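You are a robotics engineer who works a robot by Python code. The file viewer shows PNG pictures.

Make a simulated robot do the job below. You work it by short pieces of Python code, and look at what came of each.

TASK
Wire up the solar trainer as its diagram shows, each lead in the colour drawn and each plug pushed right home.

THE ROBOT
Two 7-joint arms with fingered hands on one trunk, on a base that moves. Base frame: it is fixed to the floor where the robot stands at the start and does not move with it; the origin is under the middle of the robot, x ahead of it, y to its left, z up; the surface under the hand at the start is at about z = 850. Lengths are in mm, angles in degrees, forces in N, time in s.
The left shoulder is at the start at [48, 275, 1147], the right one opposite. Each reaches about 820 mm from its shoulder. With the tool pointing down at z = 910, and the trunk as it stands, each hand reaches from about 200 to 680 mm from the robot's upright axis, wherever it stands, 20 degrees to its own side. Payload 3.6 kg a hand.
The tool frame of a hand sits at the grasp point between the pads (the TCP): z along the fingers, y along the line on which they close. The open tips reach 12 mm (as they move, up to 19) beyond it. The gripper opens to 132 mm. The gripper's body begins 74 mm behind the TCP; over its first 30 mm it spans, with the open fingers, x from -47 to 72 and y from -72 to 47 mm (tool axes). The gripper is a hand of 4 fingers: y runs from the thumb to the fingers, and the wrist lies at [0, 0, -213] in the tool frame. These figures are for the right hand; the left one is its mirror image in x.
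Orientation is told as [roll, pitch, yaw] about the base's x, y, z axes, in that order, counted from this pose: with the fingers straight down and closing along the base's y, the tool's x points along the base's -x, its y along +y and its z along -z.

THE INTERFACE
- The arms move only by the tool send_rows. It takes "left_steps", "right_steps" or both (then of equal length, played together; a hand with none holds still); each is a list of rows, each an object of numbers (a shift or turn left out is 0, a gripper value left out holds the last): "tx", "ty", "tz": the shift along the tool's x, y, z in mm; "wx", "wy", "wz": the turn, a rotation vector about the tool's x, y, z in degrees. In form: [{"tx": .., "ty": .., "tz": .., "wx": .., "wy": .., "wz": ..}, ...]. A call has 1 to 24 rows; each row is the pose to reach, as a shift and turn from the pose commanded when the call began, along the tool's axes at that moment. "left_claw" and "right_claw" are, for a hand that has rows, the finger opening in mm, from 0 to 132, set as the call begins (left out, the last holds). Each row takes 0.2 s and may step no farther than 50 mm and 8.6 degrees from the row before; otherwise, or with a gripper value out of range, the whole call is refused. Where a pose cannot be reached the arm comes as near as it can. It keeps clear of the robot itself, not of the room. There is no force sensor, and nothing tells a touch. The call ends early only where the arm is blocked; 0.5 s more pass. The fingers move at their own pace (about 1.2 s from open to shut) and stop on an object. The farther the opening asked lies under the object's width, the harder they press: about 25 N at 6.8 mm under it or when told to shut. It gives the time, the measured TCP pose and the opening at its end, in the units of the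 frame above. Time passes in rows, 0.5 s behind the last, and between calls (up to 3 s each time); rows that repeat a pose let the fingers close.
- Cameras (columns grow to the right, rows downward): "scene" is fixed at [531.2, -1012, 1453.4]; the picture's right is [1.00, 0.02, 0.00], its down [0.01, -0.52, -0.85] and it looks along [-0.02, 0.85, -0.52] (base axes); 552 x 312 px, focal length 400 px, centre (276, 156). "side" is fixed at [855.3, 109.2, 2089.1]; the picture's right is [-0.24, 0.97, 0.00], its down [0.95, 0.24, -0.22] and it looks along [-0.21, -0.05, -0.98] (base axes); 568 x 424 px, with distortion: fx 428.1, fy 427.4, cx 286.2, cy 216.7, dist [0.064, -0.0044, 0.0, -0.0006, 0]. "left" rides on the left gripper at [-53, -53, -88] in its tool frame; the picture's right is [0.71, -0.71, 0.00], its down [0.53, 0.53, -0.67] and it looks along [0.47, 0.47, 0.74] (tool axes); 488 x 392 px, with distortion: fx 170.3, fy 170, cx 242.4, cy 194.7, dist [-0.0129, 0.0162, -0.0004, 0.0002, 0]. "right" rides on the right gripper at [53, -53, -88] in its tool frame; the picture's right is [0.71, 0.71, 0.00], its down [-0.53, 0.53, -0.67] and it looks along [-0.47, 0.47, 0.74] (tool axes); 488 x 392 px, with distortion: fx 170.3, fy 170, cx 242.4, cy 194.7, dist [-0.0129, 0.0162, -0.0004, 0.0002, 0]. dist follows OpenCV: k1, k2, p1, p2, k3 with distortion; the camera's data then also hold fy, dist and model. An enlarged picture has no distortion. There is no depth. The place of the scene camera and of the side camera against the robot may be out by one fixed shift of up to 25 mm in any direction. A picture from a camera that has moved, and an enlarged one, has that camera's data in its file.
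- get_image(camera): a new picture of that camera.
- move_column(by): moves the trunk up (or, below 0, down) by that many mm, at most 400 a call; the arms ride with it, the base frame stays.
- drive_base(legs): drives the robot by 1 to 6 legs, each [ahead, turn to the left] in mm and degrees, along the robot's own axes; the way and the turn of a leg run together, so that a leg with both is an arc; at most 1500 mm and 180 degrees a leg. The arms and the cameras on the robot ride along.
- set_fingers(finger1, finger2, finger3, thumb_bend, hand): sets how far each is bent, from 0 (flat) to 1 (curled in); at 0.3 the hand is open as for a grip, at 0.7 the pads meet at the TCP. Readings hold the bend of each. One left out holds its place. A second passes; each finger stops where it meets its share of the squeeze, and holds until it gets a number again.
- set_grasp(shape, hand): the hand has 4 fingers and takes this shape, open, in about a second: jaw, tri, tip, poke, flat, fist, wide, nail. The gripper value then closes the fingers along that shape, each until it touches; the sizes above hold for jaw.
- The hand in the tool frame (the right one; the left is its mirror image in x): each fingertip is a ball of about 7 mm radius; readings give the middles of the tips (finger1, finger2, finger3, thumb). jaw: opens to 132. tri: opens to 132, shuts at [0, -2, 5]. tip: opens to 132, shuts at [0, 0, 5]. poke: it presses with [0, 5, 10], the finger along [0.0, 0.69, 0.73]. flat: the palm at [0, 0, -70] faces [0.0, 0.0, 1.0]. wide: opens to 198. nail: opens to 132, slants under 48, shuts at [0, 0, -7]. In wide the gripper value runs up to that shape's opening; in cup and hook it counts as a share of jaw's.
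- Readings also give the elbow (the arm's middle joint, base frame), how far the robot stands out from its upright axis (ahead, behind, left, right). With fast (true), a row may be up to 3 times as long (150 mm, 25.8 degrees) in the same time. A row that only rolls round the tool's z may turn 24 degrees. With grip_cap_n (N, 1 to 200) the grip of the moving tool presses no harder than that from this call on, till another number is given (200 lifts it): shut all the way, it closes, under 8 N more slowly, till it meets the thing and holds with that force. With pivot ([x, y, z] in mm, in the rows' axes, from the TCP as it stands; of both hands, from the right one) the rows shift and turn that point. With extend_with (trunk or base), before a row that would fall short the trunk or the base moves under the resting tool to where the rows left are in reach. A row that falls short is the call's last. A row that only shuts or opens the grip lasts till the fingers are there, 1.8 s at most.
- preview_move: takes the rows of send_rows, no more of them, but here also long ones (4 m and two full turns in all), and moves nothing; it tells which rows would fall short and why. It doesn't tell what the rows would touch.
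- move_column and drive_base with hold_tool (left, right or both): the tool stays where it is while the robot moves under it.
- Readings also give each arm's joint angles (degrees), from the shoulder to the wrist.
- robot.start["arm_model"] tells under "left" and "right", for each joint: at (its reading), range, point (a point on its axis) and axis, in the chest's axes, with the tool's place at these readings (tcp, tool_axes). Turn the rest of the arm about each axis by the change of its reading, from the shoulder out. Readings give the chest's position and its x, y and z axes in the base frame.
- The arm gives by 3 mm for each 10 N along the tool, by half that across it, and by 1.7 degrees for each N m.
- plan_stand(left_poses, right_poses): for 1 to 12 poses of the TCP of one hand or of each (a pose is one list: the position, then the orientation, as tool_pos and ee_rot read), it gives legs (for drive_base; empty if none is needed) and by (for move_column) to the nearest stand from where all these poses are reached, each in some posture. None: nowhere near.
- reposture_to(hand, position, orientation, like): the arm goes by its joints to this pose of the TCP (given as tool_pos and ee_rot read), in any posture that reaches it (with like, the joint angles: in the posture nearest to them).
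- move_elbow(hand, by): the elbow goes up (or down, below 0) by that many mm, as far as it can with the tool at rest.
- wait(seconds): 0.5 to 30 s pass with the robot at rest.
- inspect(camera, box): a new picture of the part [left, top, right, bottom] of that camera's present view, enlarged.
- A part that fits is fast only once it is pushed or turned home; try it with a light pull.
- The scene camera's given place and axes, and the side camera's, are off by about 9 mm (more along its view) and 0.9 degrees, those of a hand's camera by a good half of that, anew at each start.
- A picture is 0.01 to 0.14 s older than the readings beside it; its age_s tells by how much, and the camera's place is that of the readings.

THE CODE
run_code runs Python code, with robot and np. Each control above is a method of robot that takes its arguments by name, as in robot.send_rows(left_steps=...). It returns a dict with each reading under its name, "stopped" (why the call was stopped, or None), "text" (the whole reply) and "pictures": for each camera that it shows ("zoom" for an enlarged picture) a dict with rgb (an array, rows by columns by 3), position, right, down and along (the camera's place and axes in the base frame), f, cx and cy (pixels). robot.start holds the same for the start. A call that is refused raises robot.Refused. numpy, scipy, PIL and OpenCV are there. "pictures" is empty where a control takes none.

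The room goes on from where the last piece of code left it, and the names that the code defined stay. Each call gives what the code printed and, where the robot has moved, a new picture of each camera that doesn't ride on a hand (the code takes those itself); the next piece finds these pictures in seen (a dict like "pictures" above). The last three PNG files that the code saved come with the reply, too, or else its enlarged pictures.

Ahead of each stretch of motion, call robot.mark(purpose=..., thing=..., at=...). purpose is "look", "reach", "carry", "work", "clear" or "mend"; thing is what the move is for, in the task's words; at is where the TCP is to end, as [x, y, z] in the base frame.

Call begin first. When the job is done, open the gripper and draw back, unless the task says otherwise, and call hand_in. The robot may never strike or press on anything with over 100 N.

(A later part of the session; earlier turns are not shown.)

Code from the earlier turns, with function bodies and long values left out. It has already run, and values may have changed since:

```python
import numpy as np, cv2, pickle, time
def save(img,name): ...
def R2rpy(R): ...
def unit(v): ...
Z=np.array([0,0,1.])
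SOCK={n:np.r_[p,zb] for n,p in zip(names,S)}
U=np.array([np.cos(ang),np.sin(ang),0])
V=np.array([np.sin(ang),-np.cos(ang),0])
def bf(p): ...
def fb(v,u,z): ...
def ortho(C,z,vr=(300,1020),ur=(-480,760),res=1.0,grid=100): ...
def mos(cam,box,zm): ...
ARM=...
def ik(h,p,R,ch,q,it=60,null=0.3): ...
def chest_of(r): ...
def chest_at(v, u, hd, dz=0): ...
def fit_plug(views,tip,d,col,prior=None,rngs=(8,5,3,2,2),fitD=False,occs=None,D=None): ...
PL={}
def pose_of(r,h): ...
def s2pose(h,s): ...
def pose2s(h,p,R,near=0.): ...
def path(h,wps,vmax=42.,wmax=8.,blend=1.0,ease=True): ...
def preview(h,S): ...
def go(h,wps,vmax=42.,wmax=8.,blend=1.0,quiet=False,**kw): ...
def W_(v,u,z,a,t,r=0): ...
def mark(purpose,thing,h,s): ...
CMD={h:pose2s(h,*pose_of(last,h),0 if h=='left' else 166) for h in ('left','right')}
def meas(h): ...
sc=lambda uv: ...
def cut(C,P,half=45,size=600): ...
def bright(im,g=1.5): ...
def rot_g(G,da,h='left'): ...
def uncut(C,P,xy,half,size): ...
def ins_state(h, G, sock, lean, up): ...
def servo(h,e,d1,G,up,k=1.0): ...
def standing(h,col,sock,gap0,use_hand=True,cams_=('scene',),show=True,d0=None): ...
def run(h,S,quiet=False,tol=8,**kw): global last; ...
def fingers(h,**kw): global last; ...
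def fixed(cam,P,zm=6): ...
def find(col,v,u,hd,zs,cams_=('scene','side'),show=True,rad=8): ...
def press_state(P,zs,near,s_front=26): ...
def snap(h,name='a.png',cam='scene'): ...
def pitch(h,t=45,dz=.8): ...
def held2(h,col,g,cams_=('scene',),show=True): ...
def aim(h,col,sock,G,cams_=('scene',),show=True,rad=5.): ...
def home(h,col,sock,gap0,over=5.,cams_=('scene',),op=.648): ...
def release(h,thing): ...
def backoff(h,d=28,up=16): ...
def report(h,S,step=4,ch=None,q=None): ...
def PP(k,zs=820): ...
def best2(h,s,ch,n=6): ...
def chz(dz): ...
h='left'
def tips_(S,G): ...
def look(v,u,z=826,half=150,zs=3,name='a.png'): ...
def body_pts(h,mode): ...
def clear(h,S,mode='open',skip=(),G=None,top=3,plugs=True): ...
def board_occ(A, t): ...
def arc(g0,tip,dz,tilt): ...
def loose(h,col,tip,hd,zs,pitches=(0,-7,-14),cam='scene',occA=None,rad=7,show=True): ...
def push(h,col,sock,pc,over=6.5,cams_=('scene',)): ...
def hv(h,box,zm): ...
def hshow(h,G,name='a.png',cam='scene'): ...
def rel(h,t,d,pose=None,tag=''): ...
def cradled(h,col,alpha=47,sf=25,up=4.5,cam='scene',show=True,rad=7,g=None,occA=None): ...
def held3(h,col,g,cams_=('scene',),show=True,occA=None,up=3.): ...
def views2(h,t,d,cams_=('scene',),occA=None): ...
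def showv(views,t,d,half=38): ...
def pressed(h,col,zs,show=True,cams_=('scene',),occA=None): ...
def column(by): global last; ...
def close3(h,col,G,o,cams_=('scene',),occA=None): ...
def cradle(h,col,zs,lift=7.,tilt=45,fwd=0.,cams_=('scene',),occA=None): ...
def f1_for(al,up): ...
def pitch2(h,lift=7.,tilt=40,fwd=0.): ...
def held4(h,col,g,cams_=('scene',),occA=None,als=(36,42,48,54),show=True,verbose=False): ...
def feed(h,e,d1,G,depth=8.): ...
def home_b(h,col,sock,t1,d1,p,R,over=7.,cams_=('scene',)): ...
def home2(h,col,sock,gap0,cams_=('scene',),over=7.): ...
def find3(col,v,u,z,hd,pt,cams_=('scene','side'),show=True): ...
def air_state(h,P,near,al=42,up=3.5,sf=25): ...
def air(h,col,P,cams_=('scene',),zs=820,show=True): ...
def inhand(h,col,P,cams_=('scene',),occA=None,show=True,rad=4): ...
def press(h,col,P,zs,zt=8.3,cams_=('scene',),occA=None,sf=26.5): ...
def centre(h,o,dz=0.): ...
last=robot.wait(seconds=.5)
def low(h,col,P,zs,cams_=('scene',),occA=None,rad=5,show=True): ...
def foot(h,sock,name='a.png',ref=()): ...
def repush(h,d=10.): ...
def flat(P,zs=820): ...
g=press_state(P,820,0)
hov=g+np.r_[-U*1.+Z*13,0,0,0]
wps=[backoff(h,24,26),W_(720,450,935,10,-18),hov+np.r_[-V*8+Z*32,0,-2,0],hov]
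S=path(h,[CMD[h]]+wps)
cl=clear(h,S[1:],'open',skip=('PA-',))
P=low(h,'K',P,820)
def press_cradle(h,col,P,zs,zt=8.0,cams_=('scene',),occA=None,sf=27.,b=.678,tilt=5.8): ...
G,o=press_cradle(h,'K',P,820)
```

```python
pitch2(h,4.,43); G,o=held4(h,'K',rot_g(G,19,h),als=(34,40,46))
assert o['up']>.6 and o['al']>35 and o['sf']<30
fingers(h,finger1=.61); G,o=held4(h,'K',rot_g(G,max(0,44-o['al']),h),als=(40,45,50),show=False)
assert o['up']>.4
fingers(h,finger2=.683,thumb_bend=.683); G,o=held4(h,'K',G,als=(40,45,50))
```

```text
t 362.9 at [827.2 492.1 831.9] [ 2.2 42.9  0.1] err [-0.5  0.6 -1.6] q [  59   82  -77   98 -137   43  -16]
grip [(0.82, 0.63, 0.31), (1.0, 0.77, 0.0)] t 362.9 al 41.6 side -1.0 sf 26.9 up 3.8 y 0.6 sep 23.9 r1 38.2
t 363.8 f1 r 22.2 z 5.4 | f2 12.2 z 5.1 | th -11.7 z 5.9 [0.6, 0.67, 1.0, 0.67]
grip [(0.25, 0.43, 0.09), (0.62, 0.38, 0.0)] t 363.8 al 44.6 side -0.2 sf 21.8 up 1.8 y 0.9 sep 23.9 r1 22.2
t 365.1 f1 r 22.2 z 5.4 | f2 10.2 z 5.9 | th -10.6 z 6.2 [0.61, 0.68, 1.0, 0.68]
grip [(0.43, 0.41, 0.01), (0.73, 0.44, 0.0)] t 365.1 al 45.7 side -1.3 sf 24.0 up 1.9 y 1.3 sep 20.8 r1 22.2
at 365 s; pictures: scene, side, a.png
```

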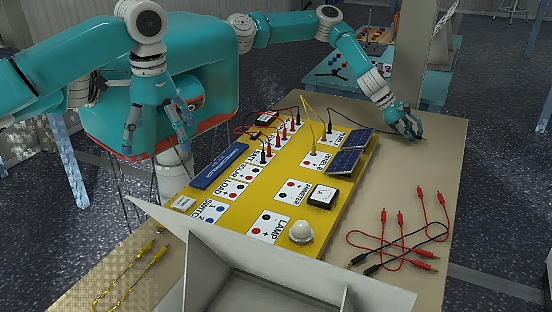

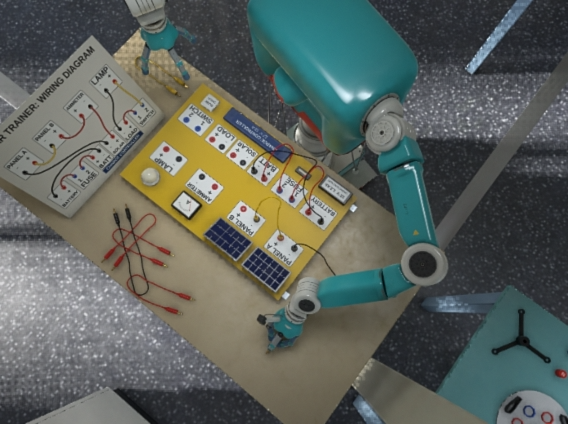

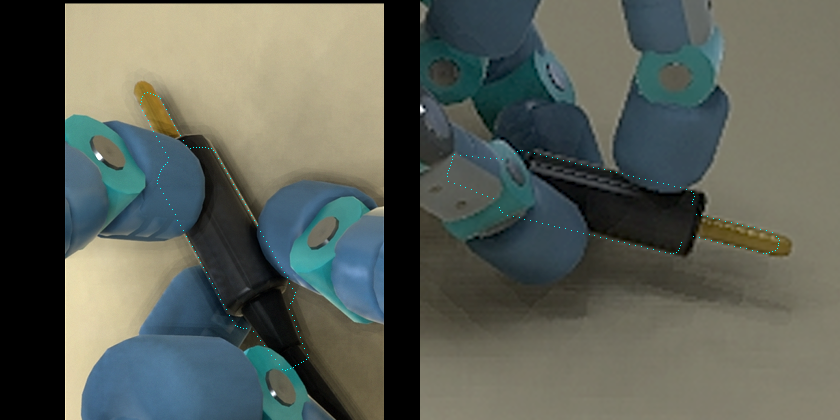

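```python
def refit(h,col,G,cams_=('scene',),shifts=(-3,0,2.5,5),occA=None):
    p,R=pose_of(last,h); tips=np.array(last[h+'_fingertips']); cw=p+R@((tips[1]+tips[3])/2)
    t,d=p+R@G[0],R@G[1]; views,occs=views2(h,t,d,cams_,occA); best=None
    for s_ in shifts:
        t1,d1,q=fit_plug(views,t+d*s_,d,col,prior=lambda t_,d_:np.r_[((cw-t_)-d_*((cw-t_)@d_))@R[:,1]/.7,(d_-d)/.08],occs=occs,rngs=(3,2.5,2))
        sc=sum(a[0]*1.5+a[1]*2+max(a[2],0) for a in q)
        if best is None or sc>best[0]: best=(sc,t1,d1,q)
    _,t1,d1,q=best; G,o=rel(h,t1,d1,tag='refit %s'%q); showv(views,t1,d1); return G,o
G,o=refit(h,'K',G)
for ln in (-15,-5,5,15):
    s=ins_state(h,G,'SOL-',ln,8); s0=s.copy(); s0[:3]=SOCK['SOL-']+Z*36; s0[5]=0; r=best2(h,s,chest_of(last)); print(ln,round(r[2]),clear(h,[s,s-[0,0,15,0,0,0],s0],'open',skip=('board','table'),top=3))
hs=ins_state(h,G,'SOL-',0,8)
wps=[W_(815,490,885,2,28),W_(720,460,1010,4,-10),W_(610,330,1075,4,-38),W_(520,170,1060,0,-44),W_(480,95,980,0,-44),hs+[0,0,24,0,0,0],hs]
S=path(h,[CMD[h]]+wps); _=report(h,S,2); cl=clear(h,S[1:],'grip',G=G,top=4); print(preview(h,S[:24]),cl)
print([int(np.linalg.norm(s[:3]-SOCK['PA-']-Z*42)) for s in S])
```

```text
refit [(0.78, 0.51, 0.58), (0.96, 0.48, 0.0)] t 365.1 al 45.6 side -1.4 sf 26.8 up 1.7 y 1.4 sep 20.8 r1 22.2
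-15 24 [(10.8, 'BATT-', 1, 'c4'), (44.5, 'BATT+', 2, 'c4'), (65.2, 'ctrl', 1, 'c11')]
-5 29 [(6.0, 'BATT-', 2, 'c4'), (40.2, 'BATT+', 2, 'c4'), (67.9, 'ctrl', 1, 'c11')]
5 33 [(2.1, 'BATT-', 2, 'c4'), (35.2, 'BATT+', 2, 'c4'), (61.2, 'amm', 2, 'cam')]
15 40 [(-0.2, 'BATT-', 2, 'c4'), (29.4, 'BATT+', 2, 'c3'), (56.5, 'amm', 1, 'cam')]
rows 21 max err 0.0 min margin 7
[824 491 847] [ 2. 39.] [  63   83  -78   97 -127   45  -23] 0.0 elbow [ 471  646 1124] wrist [ 687  486 1017]
[802 486 901] [ 2. 23.] [ 74  83 -78  93 -99  61 -43] 0.0 elbow [ 477  636 1157] wrist [ 716  482 1101]
[764 474 953] [3. 7.] [ 83  82 -78  87 -83  81 -50] 0.0 elbow [ 488  622 1179] wrist [ 735  472 1169]
[ 722  456 1003] [ 4. -8.] [ 93  78 -83  79 -70  98 -51] 0.0 elbow [ 501  598 1204] wrist [ 754  458 1219]
[ 671  402 1039] [  4. -22.] [105  73 -95  78 -53 106 -45] 0.0 elbow [ 512  566 1234] wrist [ 754  408 1241]
[ 621  341 1067] [  4. -35.] [ 112   66 -104   80  -36  108  -39] 0.0 elbow [ 520  532 1258] wrist [ 745  349 1246]
[ 577  271 1069] [  3. -40.] [ 115   60 -105   85  -27  103  -32] 0.0 elbow [ 530  495 1268] wrist [ 718  277 1236]
[ 536  199 1061] [  1. -43.] [ 115   51 -102   87  -22   97  -26] 0.0 elbow [ 542  449 1266] wrist [ 685  201 1221]
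[ 502  136 1023] [  0. -44.] [ 112   41 -100   87  -22   89  -22] 0.0 elbow [ 555  400 1246] wrist [ 653  136 1180]
[481  96 955] [  0. -44.] [ 106   32 -100   85  -26   81  -20] 0.0 elbow [ 565  360 1204] wrist [ 633   94 1111]
[479  92 901] [  0. -44.] [ 100   29 -100   83  -31   79  -21] 0.0 elbow [ 571  349 1166] wrist [ 632   88 1057]
[479  92 901] [  0. -44.] [ 100   29 -100   83  -31   79  -21] 0.0 elbow [ 571  349 1166] wrist [ 632   88 1057]
every row is in reach [(8.0, 'board', 19, 'pin'), (17.5, 'BATT-', 19, 'c4'), (38.0, 'table', 19, 'pin'), (49.5, 'BATT+', 19, 'c4')]
[265, 253, 239, 222, 208, 198, 190, 178, 169, 171, 180, 192, 206, 226, 250, 272, 286, 300, 306, 304, 304]
at 365 s; pictures: scene, side, a.png
```

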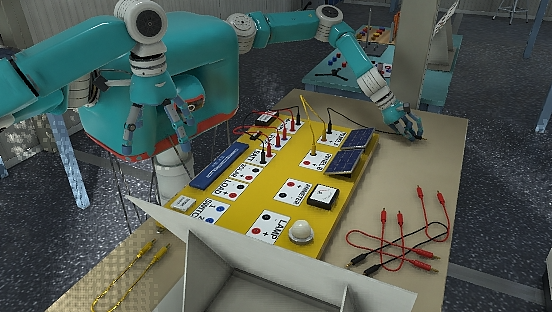

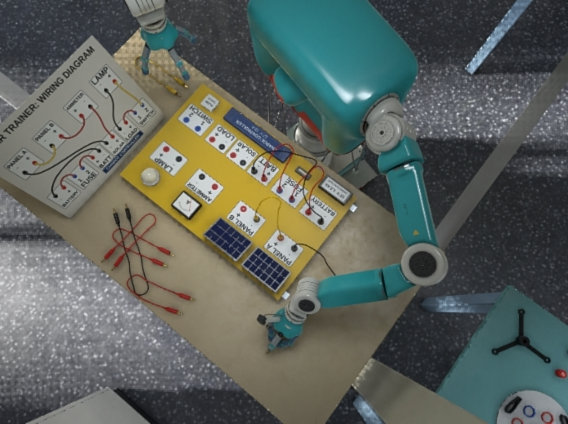

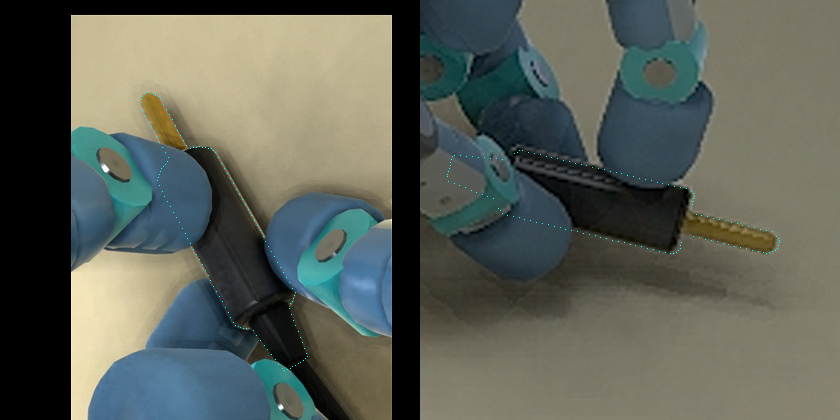

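```python
hs=ins_state(h,G,'SOL-',-4,8)
wps=[W_(812,492,885,2,28),W_(690,480,1000,4,-8),W_(555,380,1075,4,-34),W_(495,190,1070,-2,-43),W_(474,92,985,-4,-44),hs+[0,0,24,0,0,0],hs]
S=path(h,[CMD[h]]+wps); _=report(h,S,0); cl=clear(h,S[1:],'grip',G=G,top=2); print(cl)
mark('carry','black lead to SOLAR -',h,hs)
go(h,wps)
e,d1,G,views=aim(h,'K','SOL-',G); _=rel(h,SOCK['SOL-']+e,d1)
look(520,240,z=900,half=170,name='b.png')
```

```text
rows 22 max err 0.0 min margin 9
[(8.0, 'board', 20, 'pin'), (18.3, 'BATT-', 20, 'c4')]
t 370.1 at [479.6  92.4 901.9] [ -4.3 -45.    1.3] err [1.  0.4 0.7] q [ 89  28 -83  81 -45  90 -13]
t 370.1 pnp [ 0.8 -0.4  0.1] 3 | tip-socket [ 0.73 -0.34  9.31] lean [-2.9  1.1] [(0.81, 0.21, 0.49), (0.9, 0.3, 0.11)] | in hand [-31.    0.2  34.4] shift [ 0.3  0.  -1.1] off [-2.4  0.1 -2.2]
 t 370.1 al 48.0 side -0.5 sf 26.7 up 2.8 y -0.6 sep 20.1 r1 22.2
at 370 s; pictures: scene, side, a.png, b.png
```

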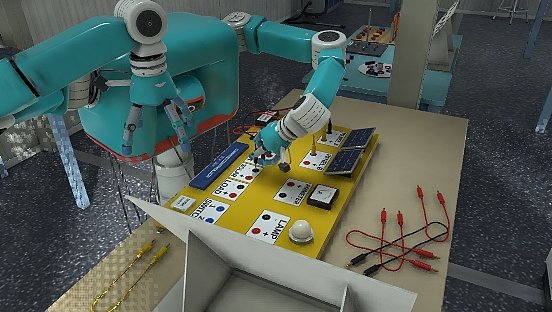

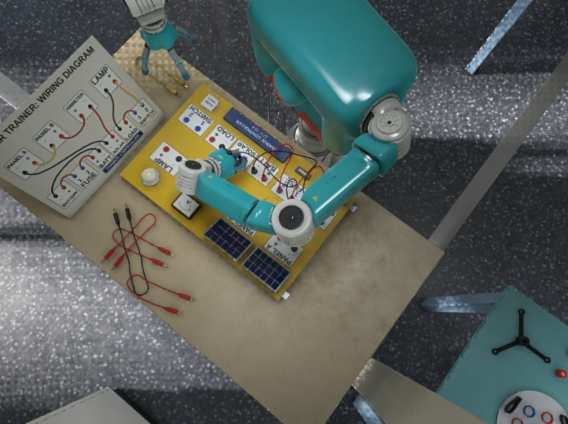

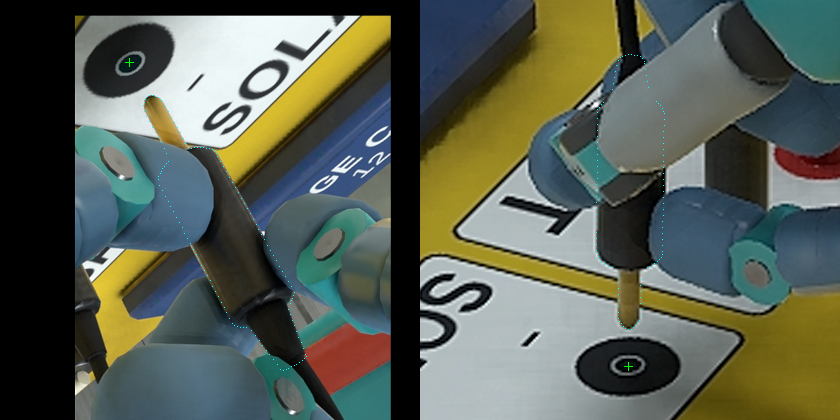

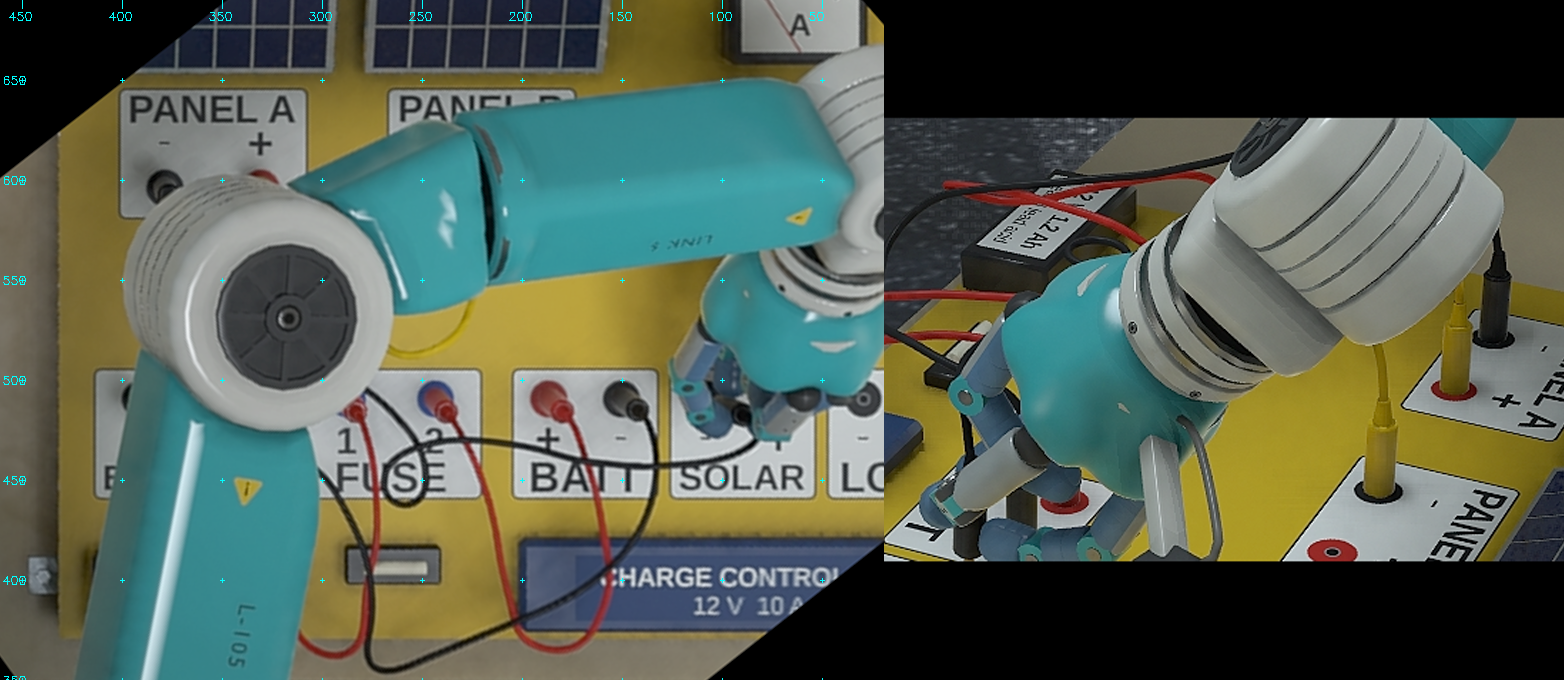

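```python
mark('work','black plug into SOLAR -',h,hs-[0,0,15,0,0,0])
feed(h,e,d1,G,depth=7.5); t1,d1,gap,_=standing(h,'K','SOL-',10.5)
assert gap<11.8
gap=home2(h,'K','SOL-',gap,over=8.); foot(h,'SOL-','b.png')
```

```text
t 371.7 at [475.   94.9 884.9] [ -3.9 -41.8   0.4] err [-0.7  1.7  0.7] q [ 88  29 -84  84 -48  86 -12]
t 371.7 SOL- gap 11.00 lean [ 0.6  -0.13] [(0.2, 0.38, 0.48), (0.32, 0.31, 0.06)] pinch rel. socket [-3.89  0.22 35.35]
t 372.8 f1 r 30.2 z 4.9 | f2 17.0 z 5.5 | th -16.7 z 4.6 [0.56, 0.64, 1.0, 0.64]
t 372.8 SOL- gap 10.86 lean [0.34 4.19] [(0.15, 0.55, 0.29), (0.41, 0.49, 0.11)] pinch rel. socket [-4.28  0.28 35.13]
t 373.6 SOL- gap 10.83 lean [1.96 3.01] [(0.46, 0.64, 0.75), (0.38, 0.75, 0.0)] pinch rel. socket [-0.56  2.53 49.47]
tips off the shoulder place [-1.98 -0.59 -0.08]
t 374.5 f1 r 30.2 z 4.9 | f2 8.7 z 5.4 | th -8.1 z 5.4 [0.56, 0.69, 1.0, 0.69]
t 376.8 at [479.5  94.1 888.5] [ -3.9 -41.7   0. ] err [-1.3  1.3  0.1] q [ 89  29 -84  84 -47  86 -14]
t 376.8 SOL- gap -3.78 lean [-5.46  3.38] [(0.03, 0.48, 0.0), (0.09, 0.4, 0.0)] pinch rel. socket [ 0.48 -0.31 38.38]
at 377 s; pictures: scene, side, a.png, b.png
```

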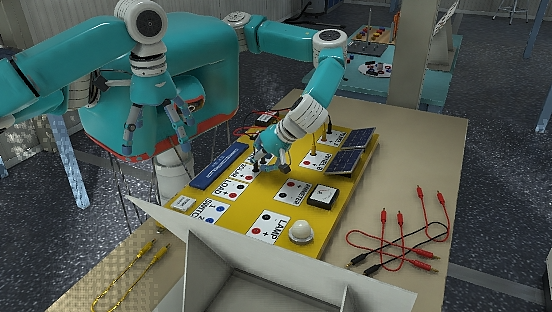

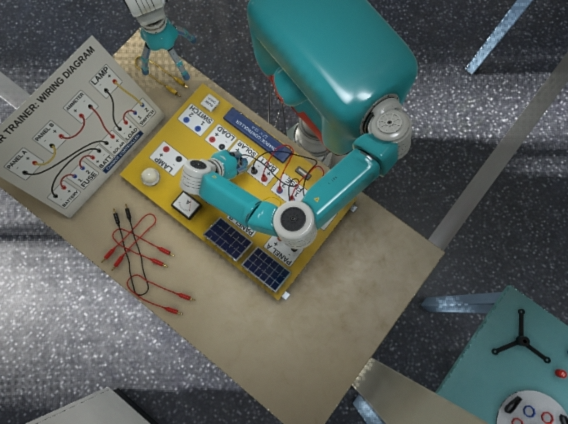

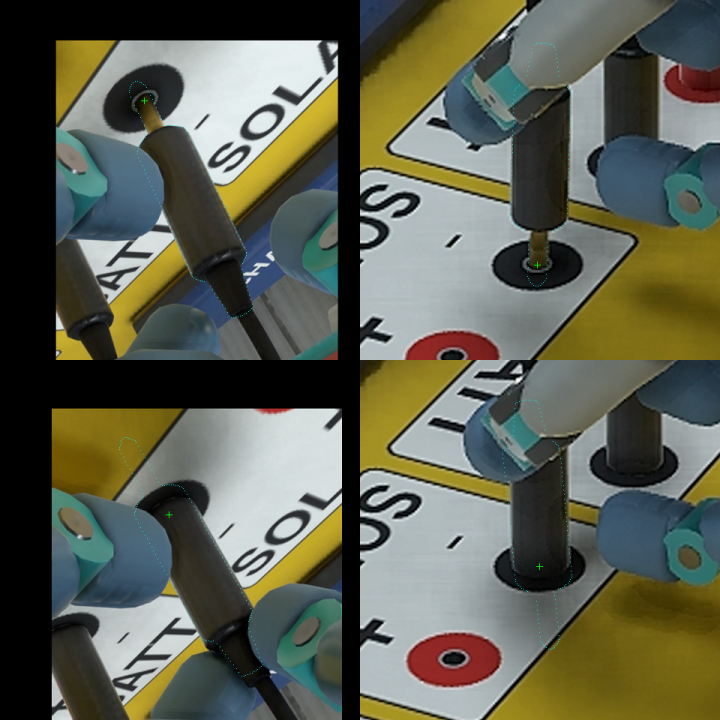

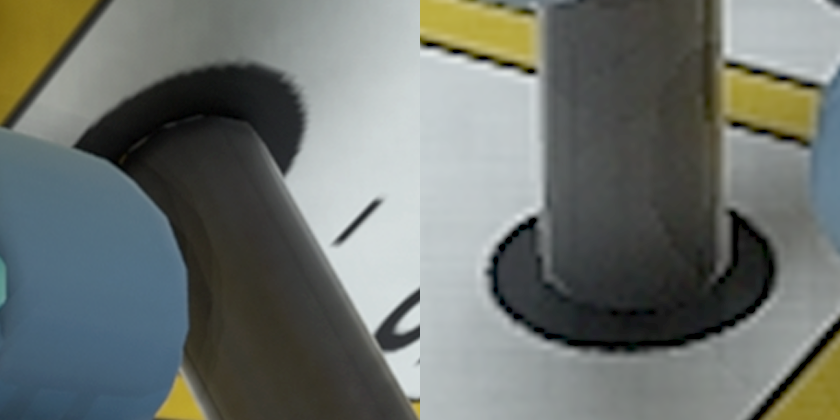

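```python
S_=mos('side',[150,0,500,262],2.0)
save(np.hstack([ortho(S_,z,vr=(-120,480),ur=(-250,500),res=1.0) for z in (885,1150)]),'a.png')
print(last['robot x, y, heading'],last['stands out'],bf(np.r_[last['robot x, y, heading'][:2],0]))
c=chest_at(146,153,-14,-20); print(bf(c[0]),c[1].round(2), chest_of(last)[1].round(2), bf(chest_of(last)[0]))
print(ARM['right']['lim'], last['right_joint angles'])
r=robot.plan_stand(right_poses=[list(np.r_[s2pose('right',s)[0],R2rpy(s2pose('right',s)[1])]) for k in ('R3a','R4a','R5a','K3a','Y1b') for s in (press_state(PL[k],820,0),press_state(PL[k],820,0)+[0,0,0,0,38,0])]); print(r['text'])
```

```text
[196.2, 79.8, -38.2] [538.0, 258.0, 377.0, 571.0] [146.42 153.05   0.  ]
[ 154.93  150.77 1102.8 ] [[ 0.79  0.62  0.03]
 [-0.62  0.79 -0.02]
 [-0.04  0.    1.  ]] [[ 0.78  0.62  0.04]
 [-0.62  0.78 -0.03]
 [-0.05  0.    1.  ]] [ 160.1   147.45 1101.3 ]
[[ -66.  170.]
 [ -23.  147.]
 [-147.  147.]
 [   2.  144.]
 [-164.  164.]
 [-115.  115.]
 [-172.  172.]] [88.9, 71.6, -47.4, 122.7, -63.2, 107.2, 167.1]
legs: [[0.0, 45.0], [106.1, 0.0], [0.0, 15.0]]
by: 0.0
at 377 s; pictures: scene, side, a.png
```

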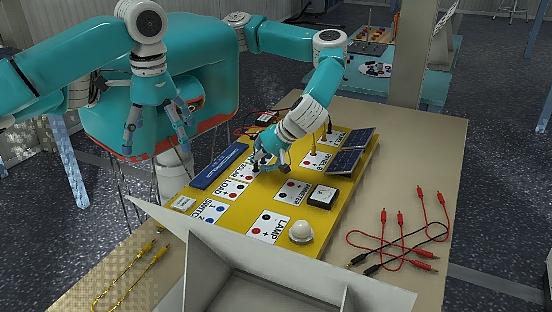

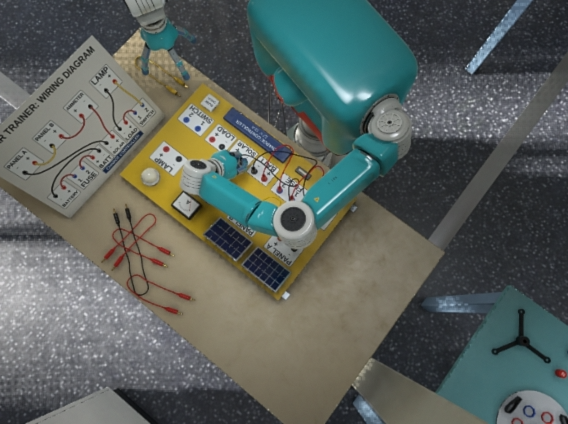

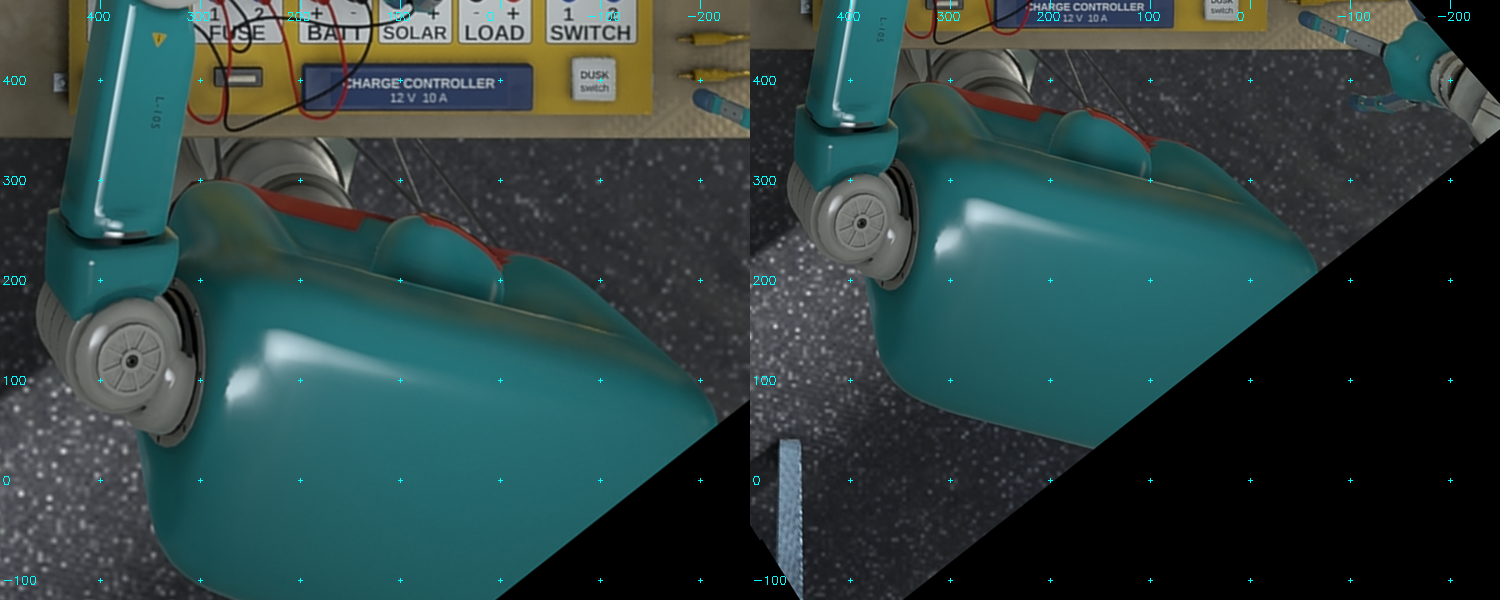

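```python
import time
def ikr(s,ch,h='right',n=30):
    p,R=s2pose(h,s); b=None
    for j7 in (0,-110,110):
        q0=np.array([80,55,-75,80,-80,85,j7],float) if h=='left' else np.array([84.6,55,-70,80,-75,90,j7],float)
        r=ik(h,p,R,ch,q0,it=n)
        if b is None or (r[1]-min(r[2],25)*.05)<(b[1]-min(b[2],25)*.05): b=r
        if b[1]<.3 and b[2]>20: break
    return b
t0=time.time()
keys=['R3a','R4a','R5a','K3a','Y1b']
for hd in (30,45,60):
  for u in (30,110,190):
    ch=chest_at(122,u,hd,-20); out=[]
    for k in keys:
        g=press_state(PL[k],820,0); a=ikr(g,ch); b=ikr(g+[0,0,3,0,38,0],ch)
        out.append('%s %s/%s'%(k,*[('m%d'%x[2] if x[1]<1 else 'E%d'%x[1]) for x in (a,b)]))
    print(hd,u,' '.join(out))
print(time.time()-t0)
```

```text
30 30 R3a E104/E118 R4a m25/m6 R5a E27/m33 K3a m35/E51 Y1b E82/m2
30 110 R3a E66/E80 R4a m26/m7 R5a E10/m31 K3a m36/E26 Y1b E44/m16
30 190 R3a E44/E54 R4a m22/m9 R5a E1/m33 K3a m38/E10 Y1b m3/m21
45 30 R3a E34/E29 R4a m39/m14 R5a m41/m26 K3a m41/m9 Y1b E89/m8
45 110 R3a m8/E8 R4a m34/m9 R5a m44/m25 K3a m45/m13 Y1b E20/m23
45 190 R3a m14/m6 R4a m26/m12 R5a m46/m25 K3a m42/m16 Y1b m10/m32
60 30 R3a m23/m6 R4a m41/m14 R5a m49/m21 K3a m34/m15 Y1b E68/m17
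60 110 R3a m23/m9 R4a m30/m22 R5a m42/m12 K3a m27/m19 Y1b m3/m25
60 190 R3a m18/m14 R4a m15/m34 R5a m37/m6 K3a m23/m25 Y1b m13/m15
3.8093509674072266
at 377 s; pictures: none, as the robot has not moved
```

```python
A=mos('side',[90,190,210,330],4.0); o=ortho(A,823,vr=(750,990),ur=(-150,270),res=.33,grid=50)
save(bright(o,1.5),'a.png')
Gr=(np.array([30,0,32.]),unit(np.array([.68,0,.73])))
for (v,u,hd) in ((122,150,57),(122,150,48)):
  for dz in (-20,40,100):
    ch=chest_at(v,u,hd,dz); out=[]
    for k in keys:
        g=press_state(PL[k],820,0); a=ikr(g,ch); b=ikr(g+[0,0,3,0,38,0],ch)
        out.append('%s %s/%s'%(k,*[('m%d'%x[2] if x[1]<1 else 'E%d'%x[1]) for x in (a,b)]))
    out.append('||')
    for s_,ln in (('SW1',0),('LOAD+',0),('SOL+',-15),('LOAD-',7),('SW2',-5),('PB+',-20),('AM+',0),('AM-',-10),('LAMP-',30),('LAMP+',20)):
        a=ikr(ins_state('right',Gr,s_,ln,5),ch); out.append('%s %s'%(s_,'m%d'%a[2] if a[1]<1 else 'E%d'%a[1]))
    print(hd,dz,' '.join(out))
```

```text
57 -20 R3a m21/m10 R4a m26/m22 R5a m43/m11 K3a m28/m19 Y1b m9/m23 || SW1 m4 LOAD+ m3 SOL+ m0 LOAD- m1 SW2 m4 PB+ m27 AM+ m26 AM- m20 LAMP- m20 LAMP+ m14
57 40 R3a m19/m14 R4a m26/m28 R5a m49/m1 K3a m35/m25 Y1b m8/m27 || SW1 m10 LOAD+ m7 SOL+ m4 LOAD- m5 SW2 m16 PB+ m30 AM+ m29 AM- m28 LAMP- m24 LAMP+ m24
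57 100 R3a m15/E4 R4a m25/m32 R5a m55/m4 K3a m44/m29 Y1b m3/m23 || SW1 m16 LOAD+ m13 SOL+ m11 LOAD- m12 SW2 m22 PB+ m36 AM+ m35 AM- m34 LAMP- m30 LAMP+ m34
48 -20 R3a m17/m5 R4a m30/m10 R5a m48/m23 K3a m40/m15 Y1b m4/m33 || SW1 m8 LOAD+ m6 SOL+ m5 LOAD- m6 SW2 m9 PB+ m35 AM+ m30 AM- m30 LAMP- m21 LAMP+ m26
48 40 R3a m13/E7 R4a m30/m18 R5a m53/m14 K3a m46/m20 Y1b m3/m23 || SW1 m12 LOAD+ m10 SOL+ m9 LOAD- m10 SW2 m16 PB+ m38 AM+ m36 AM- m33 LAMP- m28 LAMP+ m33
48 100 R3a m3/E27 R4a m28/m23 R5a m45/m8 K3a m54/m22 Y1b E11/m25 || SW1 m18 LOAD+ m16 SOL+ m15 LOAD- m16 SW2 m22 PB+ m44 AM+ m40 AM- m39 LAMP- m33 LAMP+ m38
at 377 s; pictures: a.png
```

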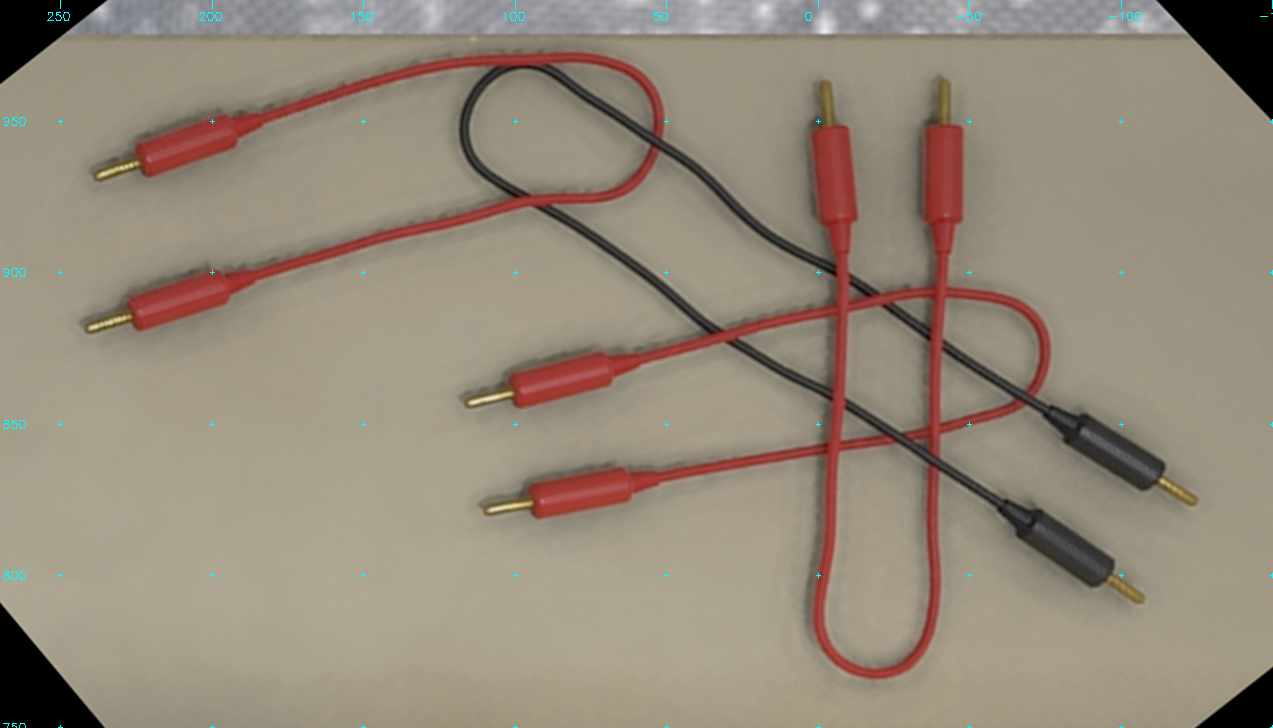

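```python
c=fb(865,-25,823)
A=fixed('side',c,6); o=ortho(A,824,vr=(820,920),ur=(-100,50),res=.2,grid=50)
B=fixed('scene',c,6); o2=ortho(B,824,vr=(820,920),ur=(-100,50),res=.2,grid=50)
save(bright(np.hstack([o,o2]),1.6),'a.png')
save(bright(cv2.resize(B['rgb'],None,fx=2.2,fy=2.2,interpolation=cv2.INTER_CUBIC),1.6),'b.png')
```

```text
at 377 s; pictures: a.png, b.png
```

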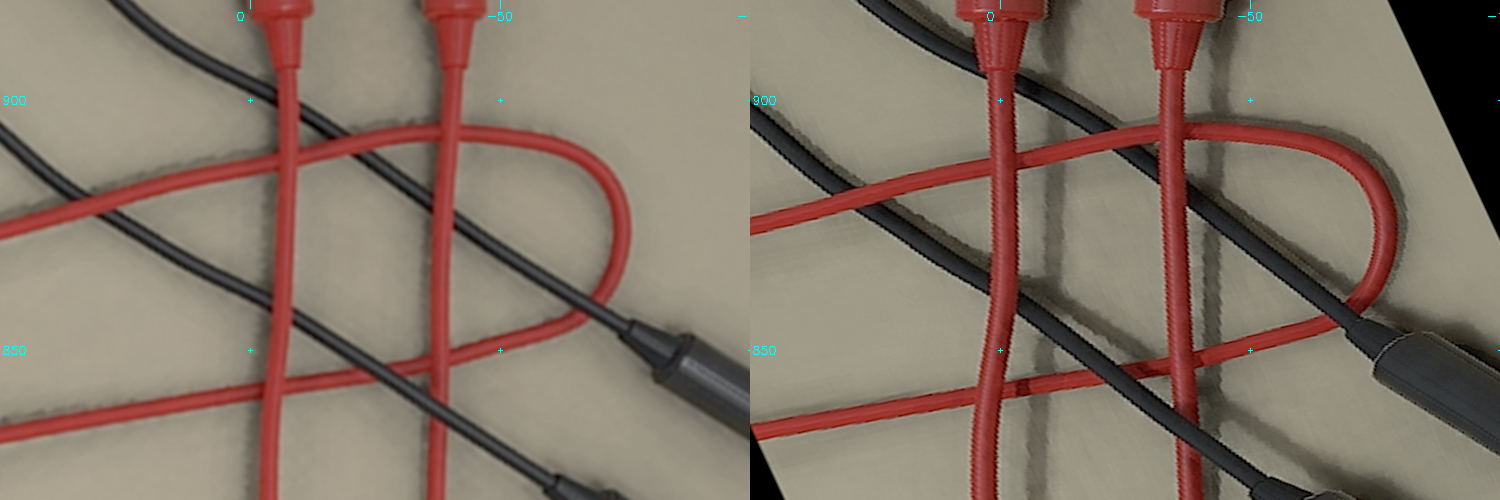

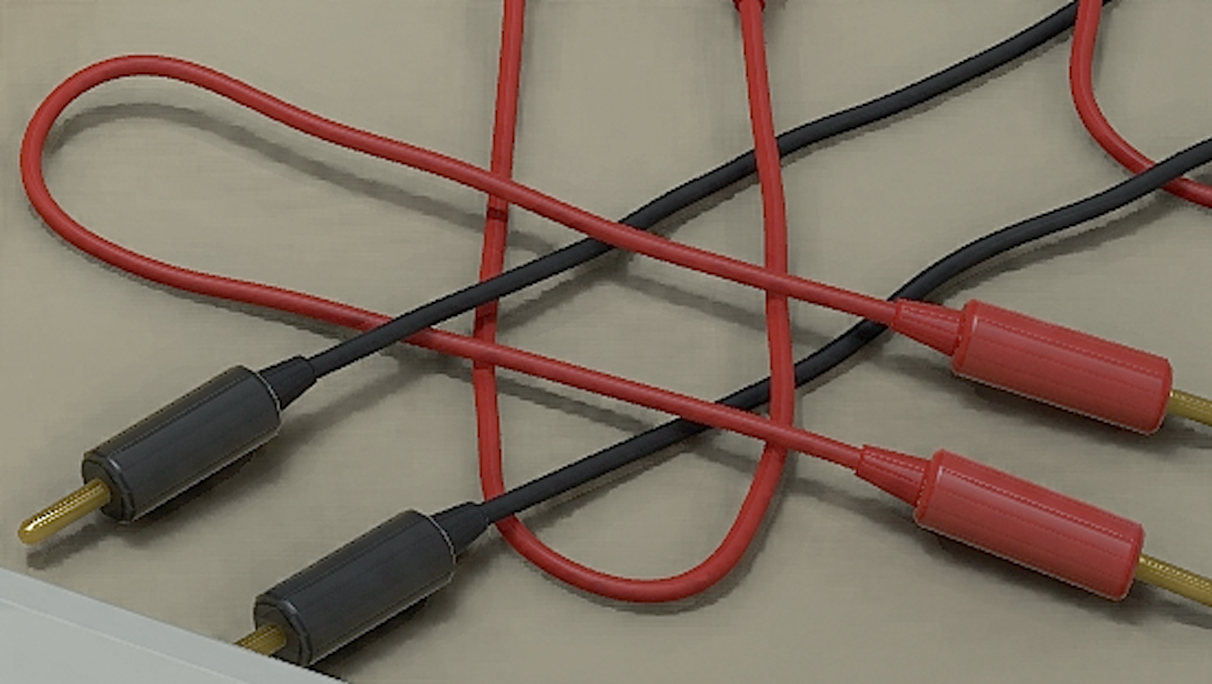

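```python
c=fb(945,80,823)
A=fixed('side',c,6); o=ortho(A,824,vr=(900,985),ur=(25,135),res=.16,grid=50)
B=fixed('scene',c,6); im=cut(B,c,55,o.shape[0])
save(bright(np.hstack([o,im]),1.6),'a.png')
```

```text
at 377 s; pictures: a.png
```

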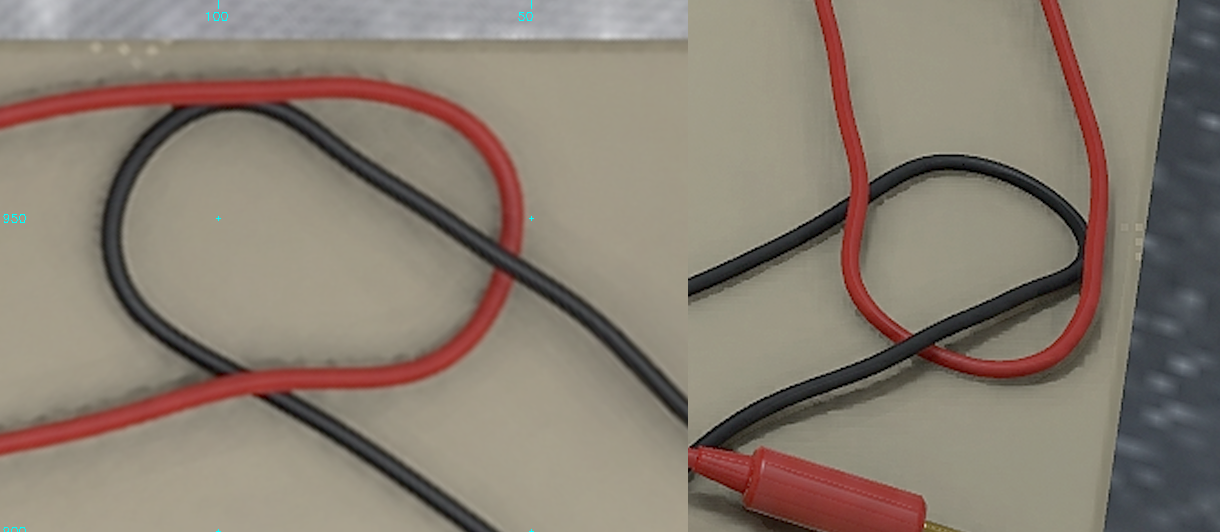

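```python
park=W_(455,330,1060,5,-8)
wps=[backoff(h,26,22),W_(520,130,1010,0,-28),park]
S=path(h,[CMD[h]]+wps); o_=report(h,S,3); print(preview(h,S))
park=W_(520,330,1075,8,-14); wps[-1]=park
S=path(h,[CMD[h]]+wps); o_=report(h,S,3); print(preview(h,S))
im=mos('side',[0,0,568,424],1.5); save(ortho(im,0,vr=(-1000,1200),ur=(-1400,1400),res=2.5,grid=200),'a.png')
```

```text
rows 10 max err 0.0 min margin 7
[493  94 904] [ -4. -40.] [ 92  30 -85  83 -47  86 -15] 0.0 elbow [ 577  363 1130] wrist [ 632   85 1072]
[ 514  140 1005] [ -0. -28.] [106  45 -86  96 -44  86  -8] 0.0 elbow [ 562  423 1226] wrist [ 615  140 1198]
[ 482  247 1039] [  3. -16.] [114  68 -87 122 -47  83  -1] 0.0 elbow [ 510  536 1271] wrist [ 543  250 1249]
[ 455  330 1060] [ 5. -8.] [119  88 -84 137 -47  87   1] 0.0 elbow [ 442  619 1272] wrist [ 485  333 1276]
[ 455  330 1060] [ 5. -8.] [119  88 -84 137 -47  87   1] 0.0 elbow [ 442  619 1272] wrist [ 485  333 1276]
every row is in reach
rows 10 max err 0.0 min margin 22
[493  94 904] [ -4. -40.] [ 92  30 -85  83 -47  86 -15] 0.0 elbow [ 577  363 1130] wrist [ 632   85 1072]
[ 519  138 1004] [  0. -28.] [106  45 -86  95 -43  86  -9] 0.0 elbow [ 563  421 1224] wrist [ 622  139 1197]
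[ 520  245 1047] [  5. -20.] [113  67 -88 112 -44  87  -7] 0.0 elbow [ 516  530 1266] wrist [ 594  251 1253]
[ 520  330 1075] [  8. -14.] [118  84 -90 120 -46  93 -10] 0.0 elbow [ 459  603 1271] wrist [ 572  337 1287]
[ 520  330 1075] [  8. -14.] [118  84 -90 120 -46  93 -10] 0.0 elbow [ 459  603 1271] wrist [ 572  337 1287]
every row is in reach
at 377 s; pictures: scene, side, a.png
```

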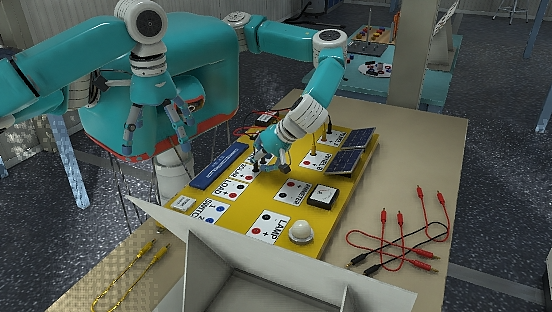

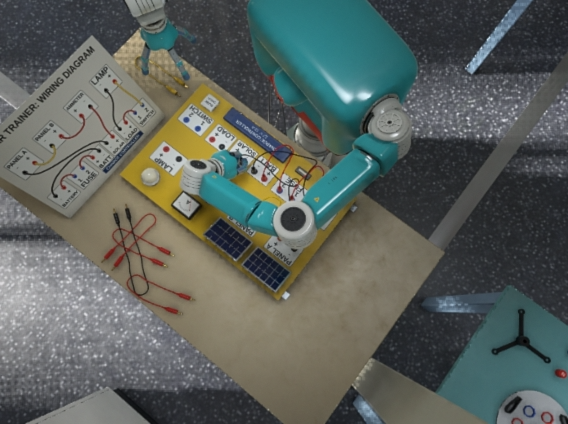

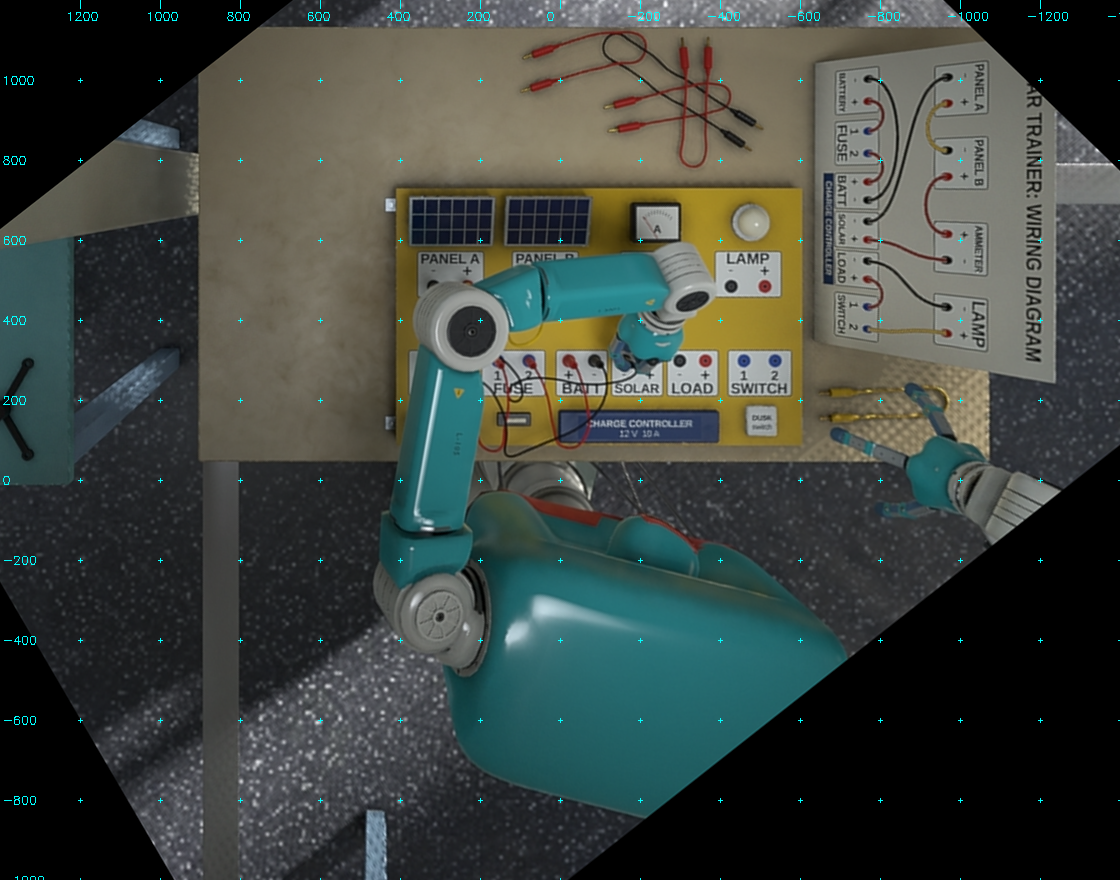

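```python
release(h,'black plug in SOLAR -')
mark('clear','left hand away from the board',h,park)
go(h,wps)
hr=press_state(PL['R5a'],820,0)+[0,0,13,0,0,0]
mark('reach','red lead for LOAD + to SWITCH 1','right',hr)
column(120)
def drive(legs):
    global last
    last=robot.drive_base(legs=legs); b=last['robot x, y, heading']; print('drive',last['stopped'],bf(np.r_[b[:2],0]).round(1),'heading %.1f'%(b[2]+24.135),last['clock'])
    for k in CMD: CMD[k]=pose2s(k,*pose_of(last,k),CMD[k][3]+sum(l[1] for l in legs)); print(k,bf(CMD[k][:3]).round(),CMD[k][3:].round(1))
drive([[-27,0],[0,71]])
```

```text
t 377.7 f1 r 37.9 z 4.7 | f2 16.8 z 5.4 | th -16.1 z 5.1 [0.51, 0.64, 1.0, 0.65]
t 380.2 at [ 520.4  330.9 1074. ] [  7.8 -14.2   0. ] err [ 0.4  0.9 -1. ] q [106  83 -75 119 -48  97  -6]
column None [-500.0, 176.0] [ 151.86  150.44 1223.6 ] [0.7848, -0.6197, -0.0109]
left [  0.8   0.7 120.3  -0.   -0.    0.1]
right [ -0.1   0.6 120.4   0.1  -0.1   0.1]
drive None [164.1 131.8   0. ] heading 56.3 386.9
left [ 117.  542. 1195.] [ 78.5 -14.2   0.1]
right [ 555.  281. 1193.] [236.3   0.1  -0. ]
at 387 s; pictures: scene, side
```

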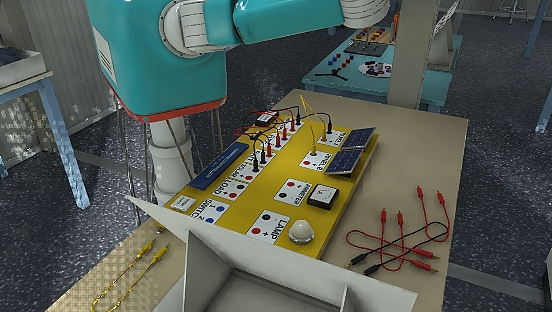

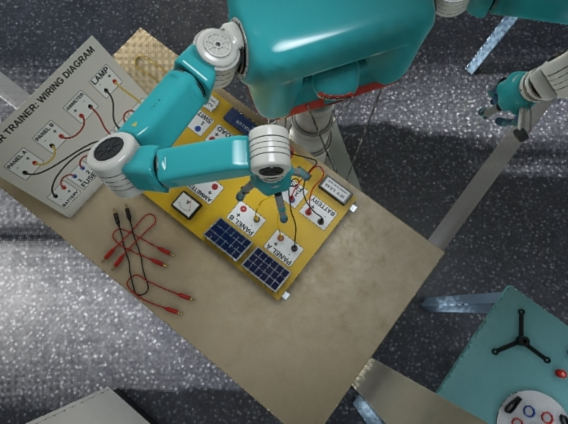

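```python
print(last['text'])
A=mos('scene',[95,85,275,215],4); B=mos('side',[235,70,405,200],4)
save(bright(np.hstack([A['rgb'][:500],B['rgb'][:500]]),1.5),'a.png')
```

```text
clock: 386.9
left_tool_pos: [329.0, 447.9, 1199.9]
left_ee_rot: [0.1, 14.2, 54.4]
left_opening: 26.3
left_shape: fingers
left_bend: [0.51, 0.64, 1.0, 0.65]
left_fingertips: [[-37.9, -0.2, 4.7], [-0.3, 16.8, 5.4], [-17.0, -0.2, -39.1], [-0.5, -16.1, 5.1]]
left_joint angles: [80.4, 74.3, -44.8, 117.1, -53.4, 109.4, 3.1]
left_elbow: [121.8, 617.6, 1302.7]
right_tool_pos: [621.6, 29.4, 1198.4]
right_ee_rot: [0.0, 0.1, 32.2]
right_opening: 131.9
right_shape: jaw
right_bend: [0.3, 0.3, 0.3, 0.3]
right_fingertips: [[72.5, -0.3, 5.3], [-0.2, 72.4, 5.0], [-72.6, 0.4, 5.0], [-0.5, -73.4, 4.4]]
right_joint angles: [87.3, 70.3, -49.0, 121.3, -64.5, 106.7, 166.0]
right_elbow: [681.5, -235.0, 1317.2]
trunk travel left (down, up): [-500.0, 175.0]
robot x, y, heading: [203.7, 53.2, 32.2]
stands out: [437.0, 256.0, 590.0, 567.0]
chest position: [206.3, 53.3, 1223.8]
chest axes: [[0.8452, 0.5344, -0.0105], [-0.5344, 0.8452, -0.0003], [0.0087, 0.0058, 0.9999]]
at 387 s; pictures: a.png
```

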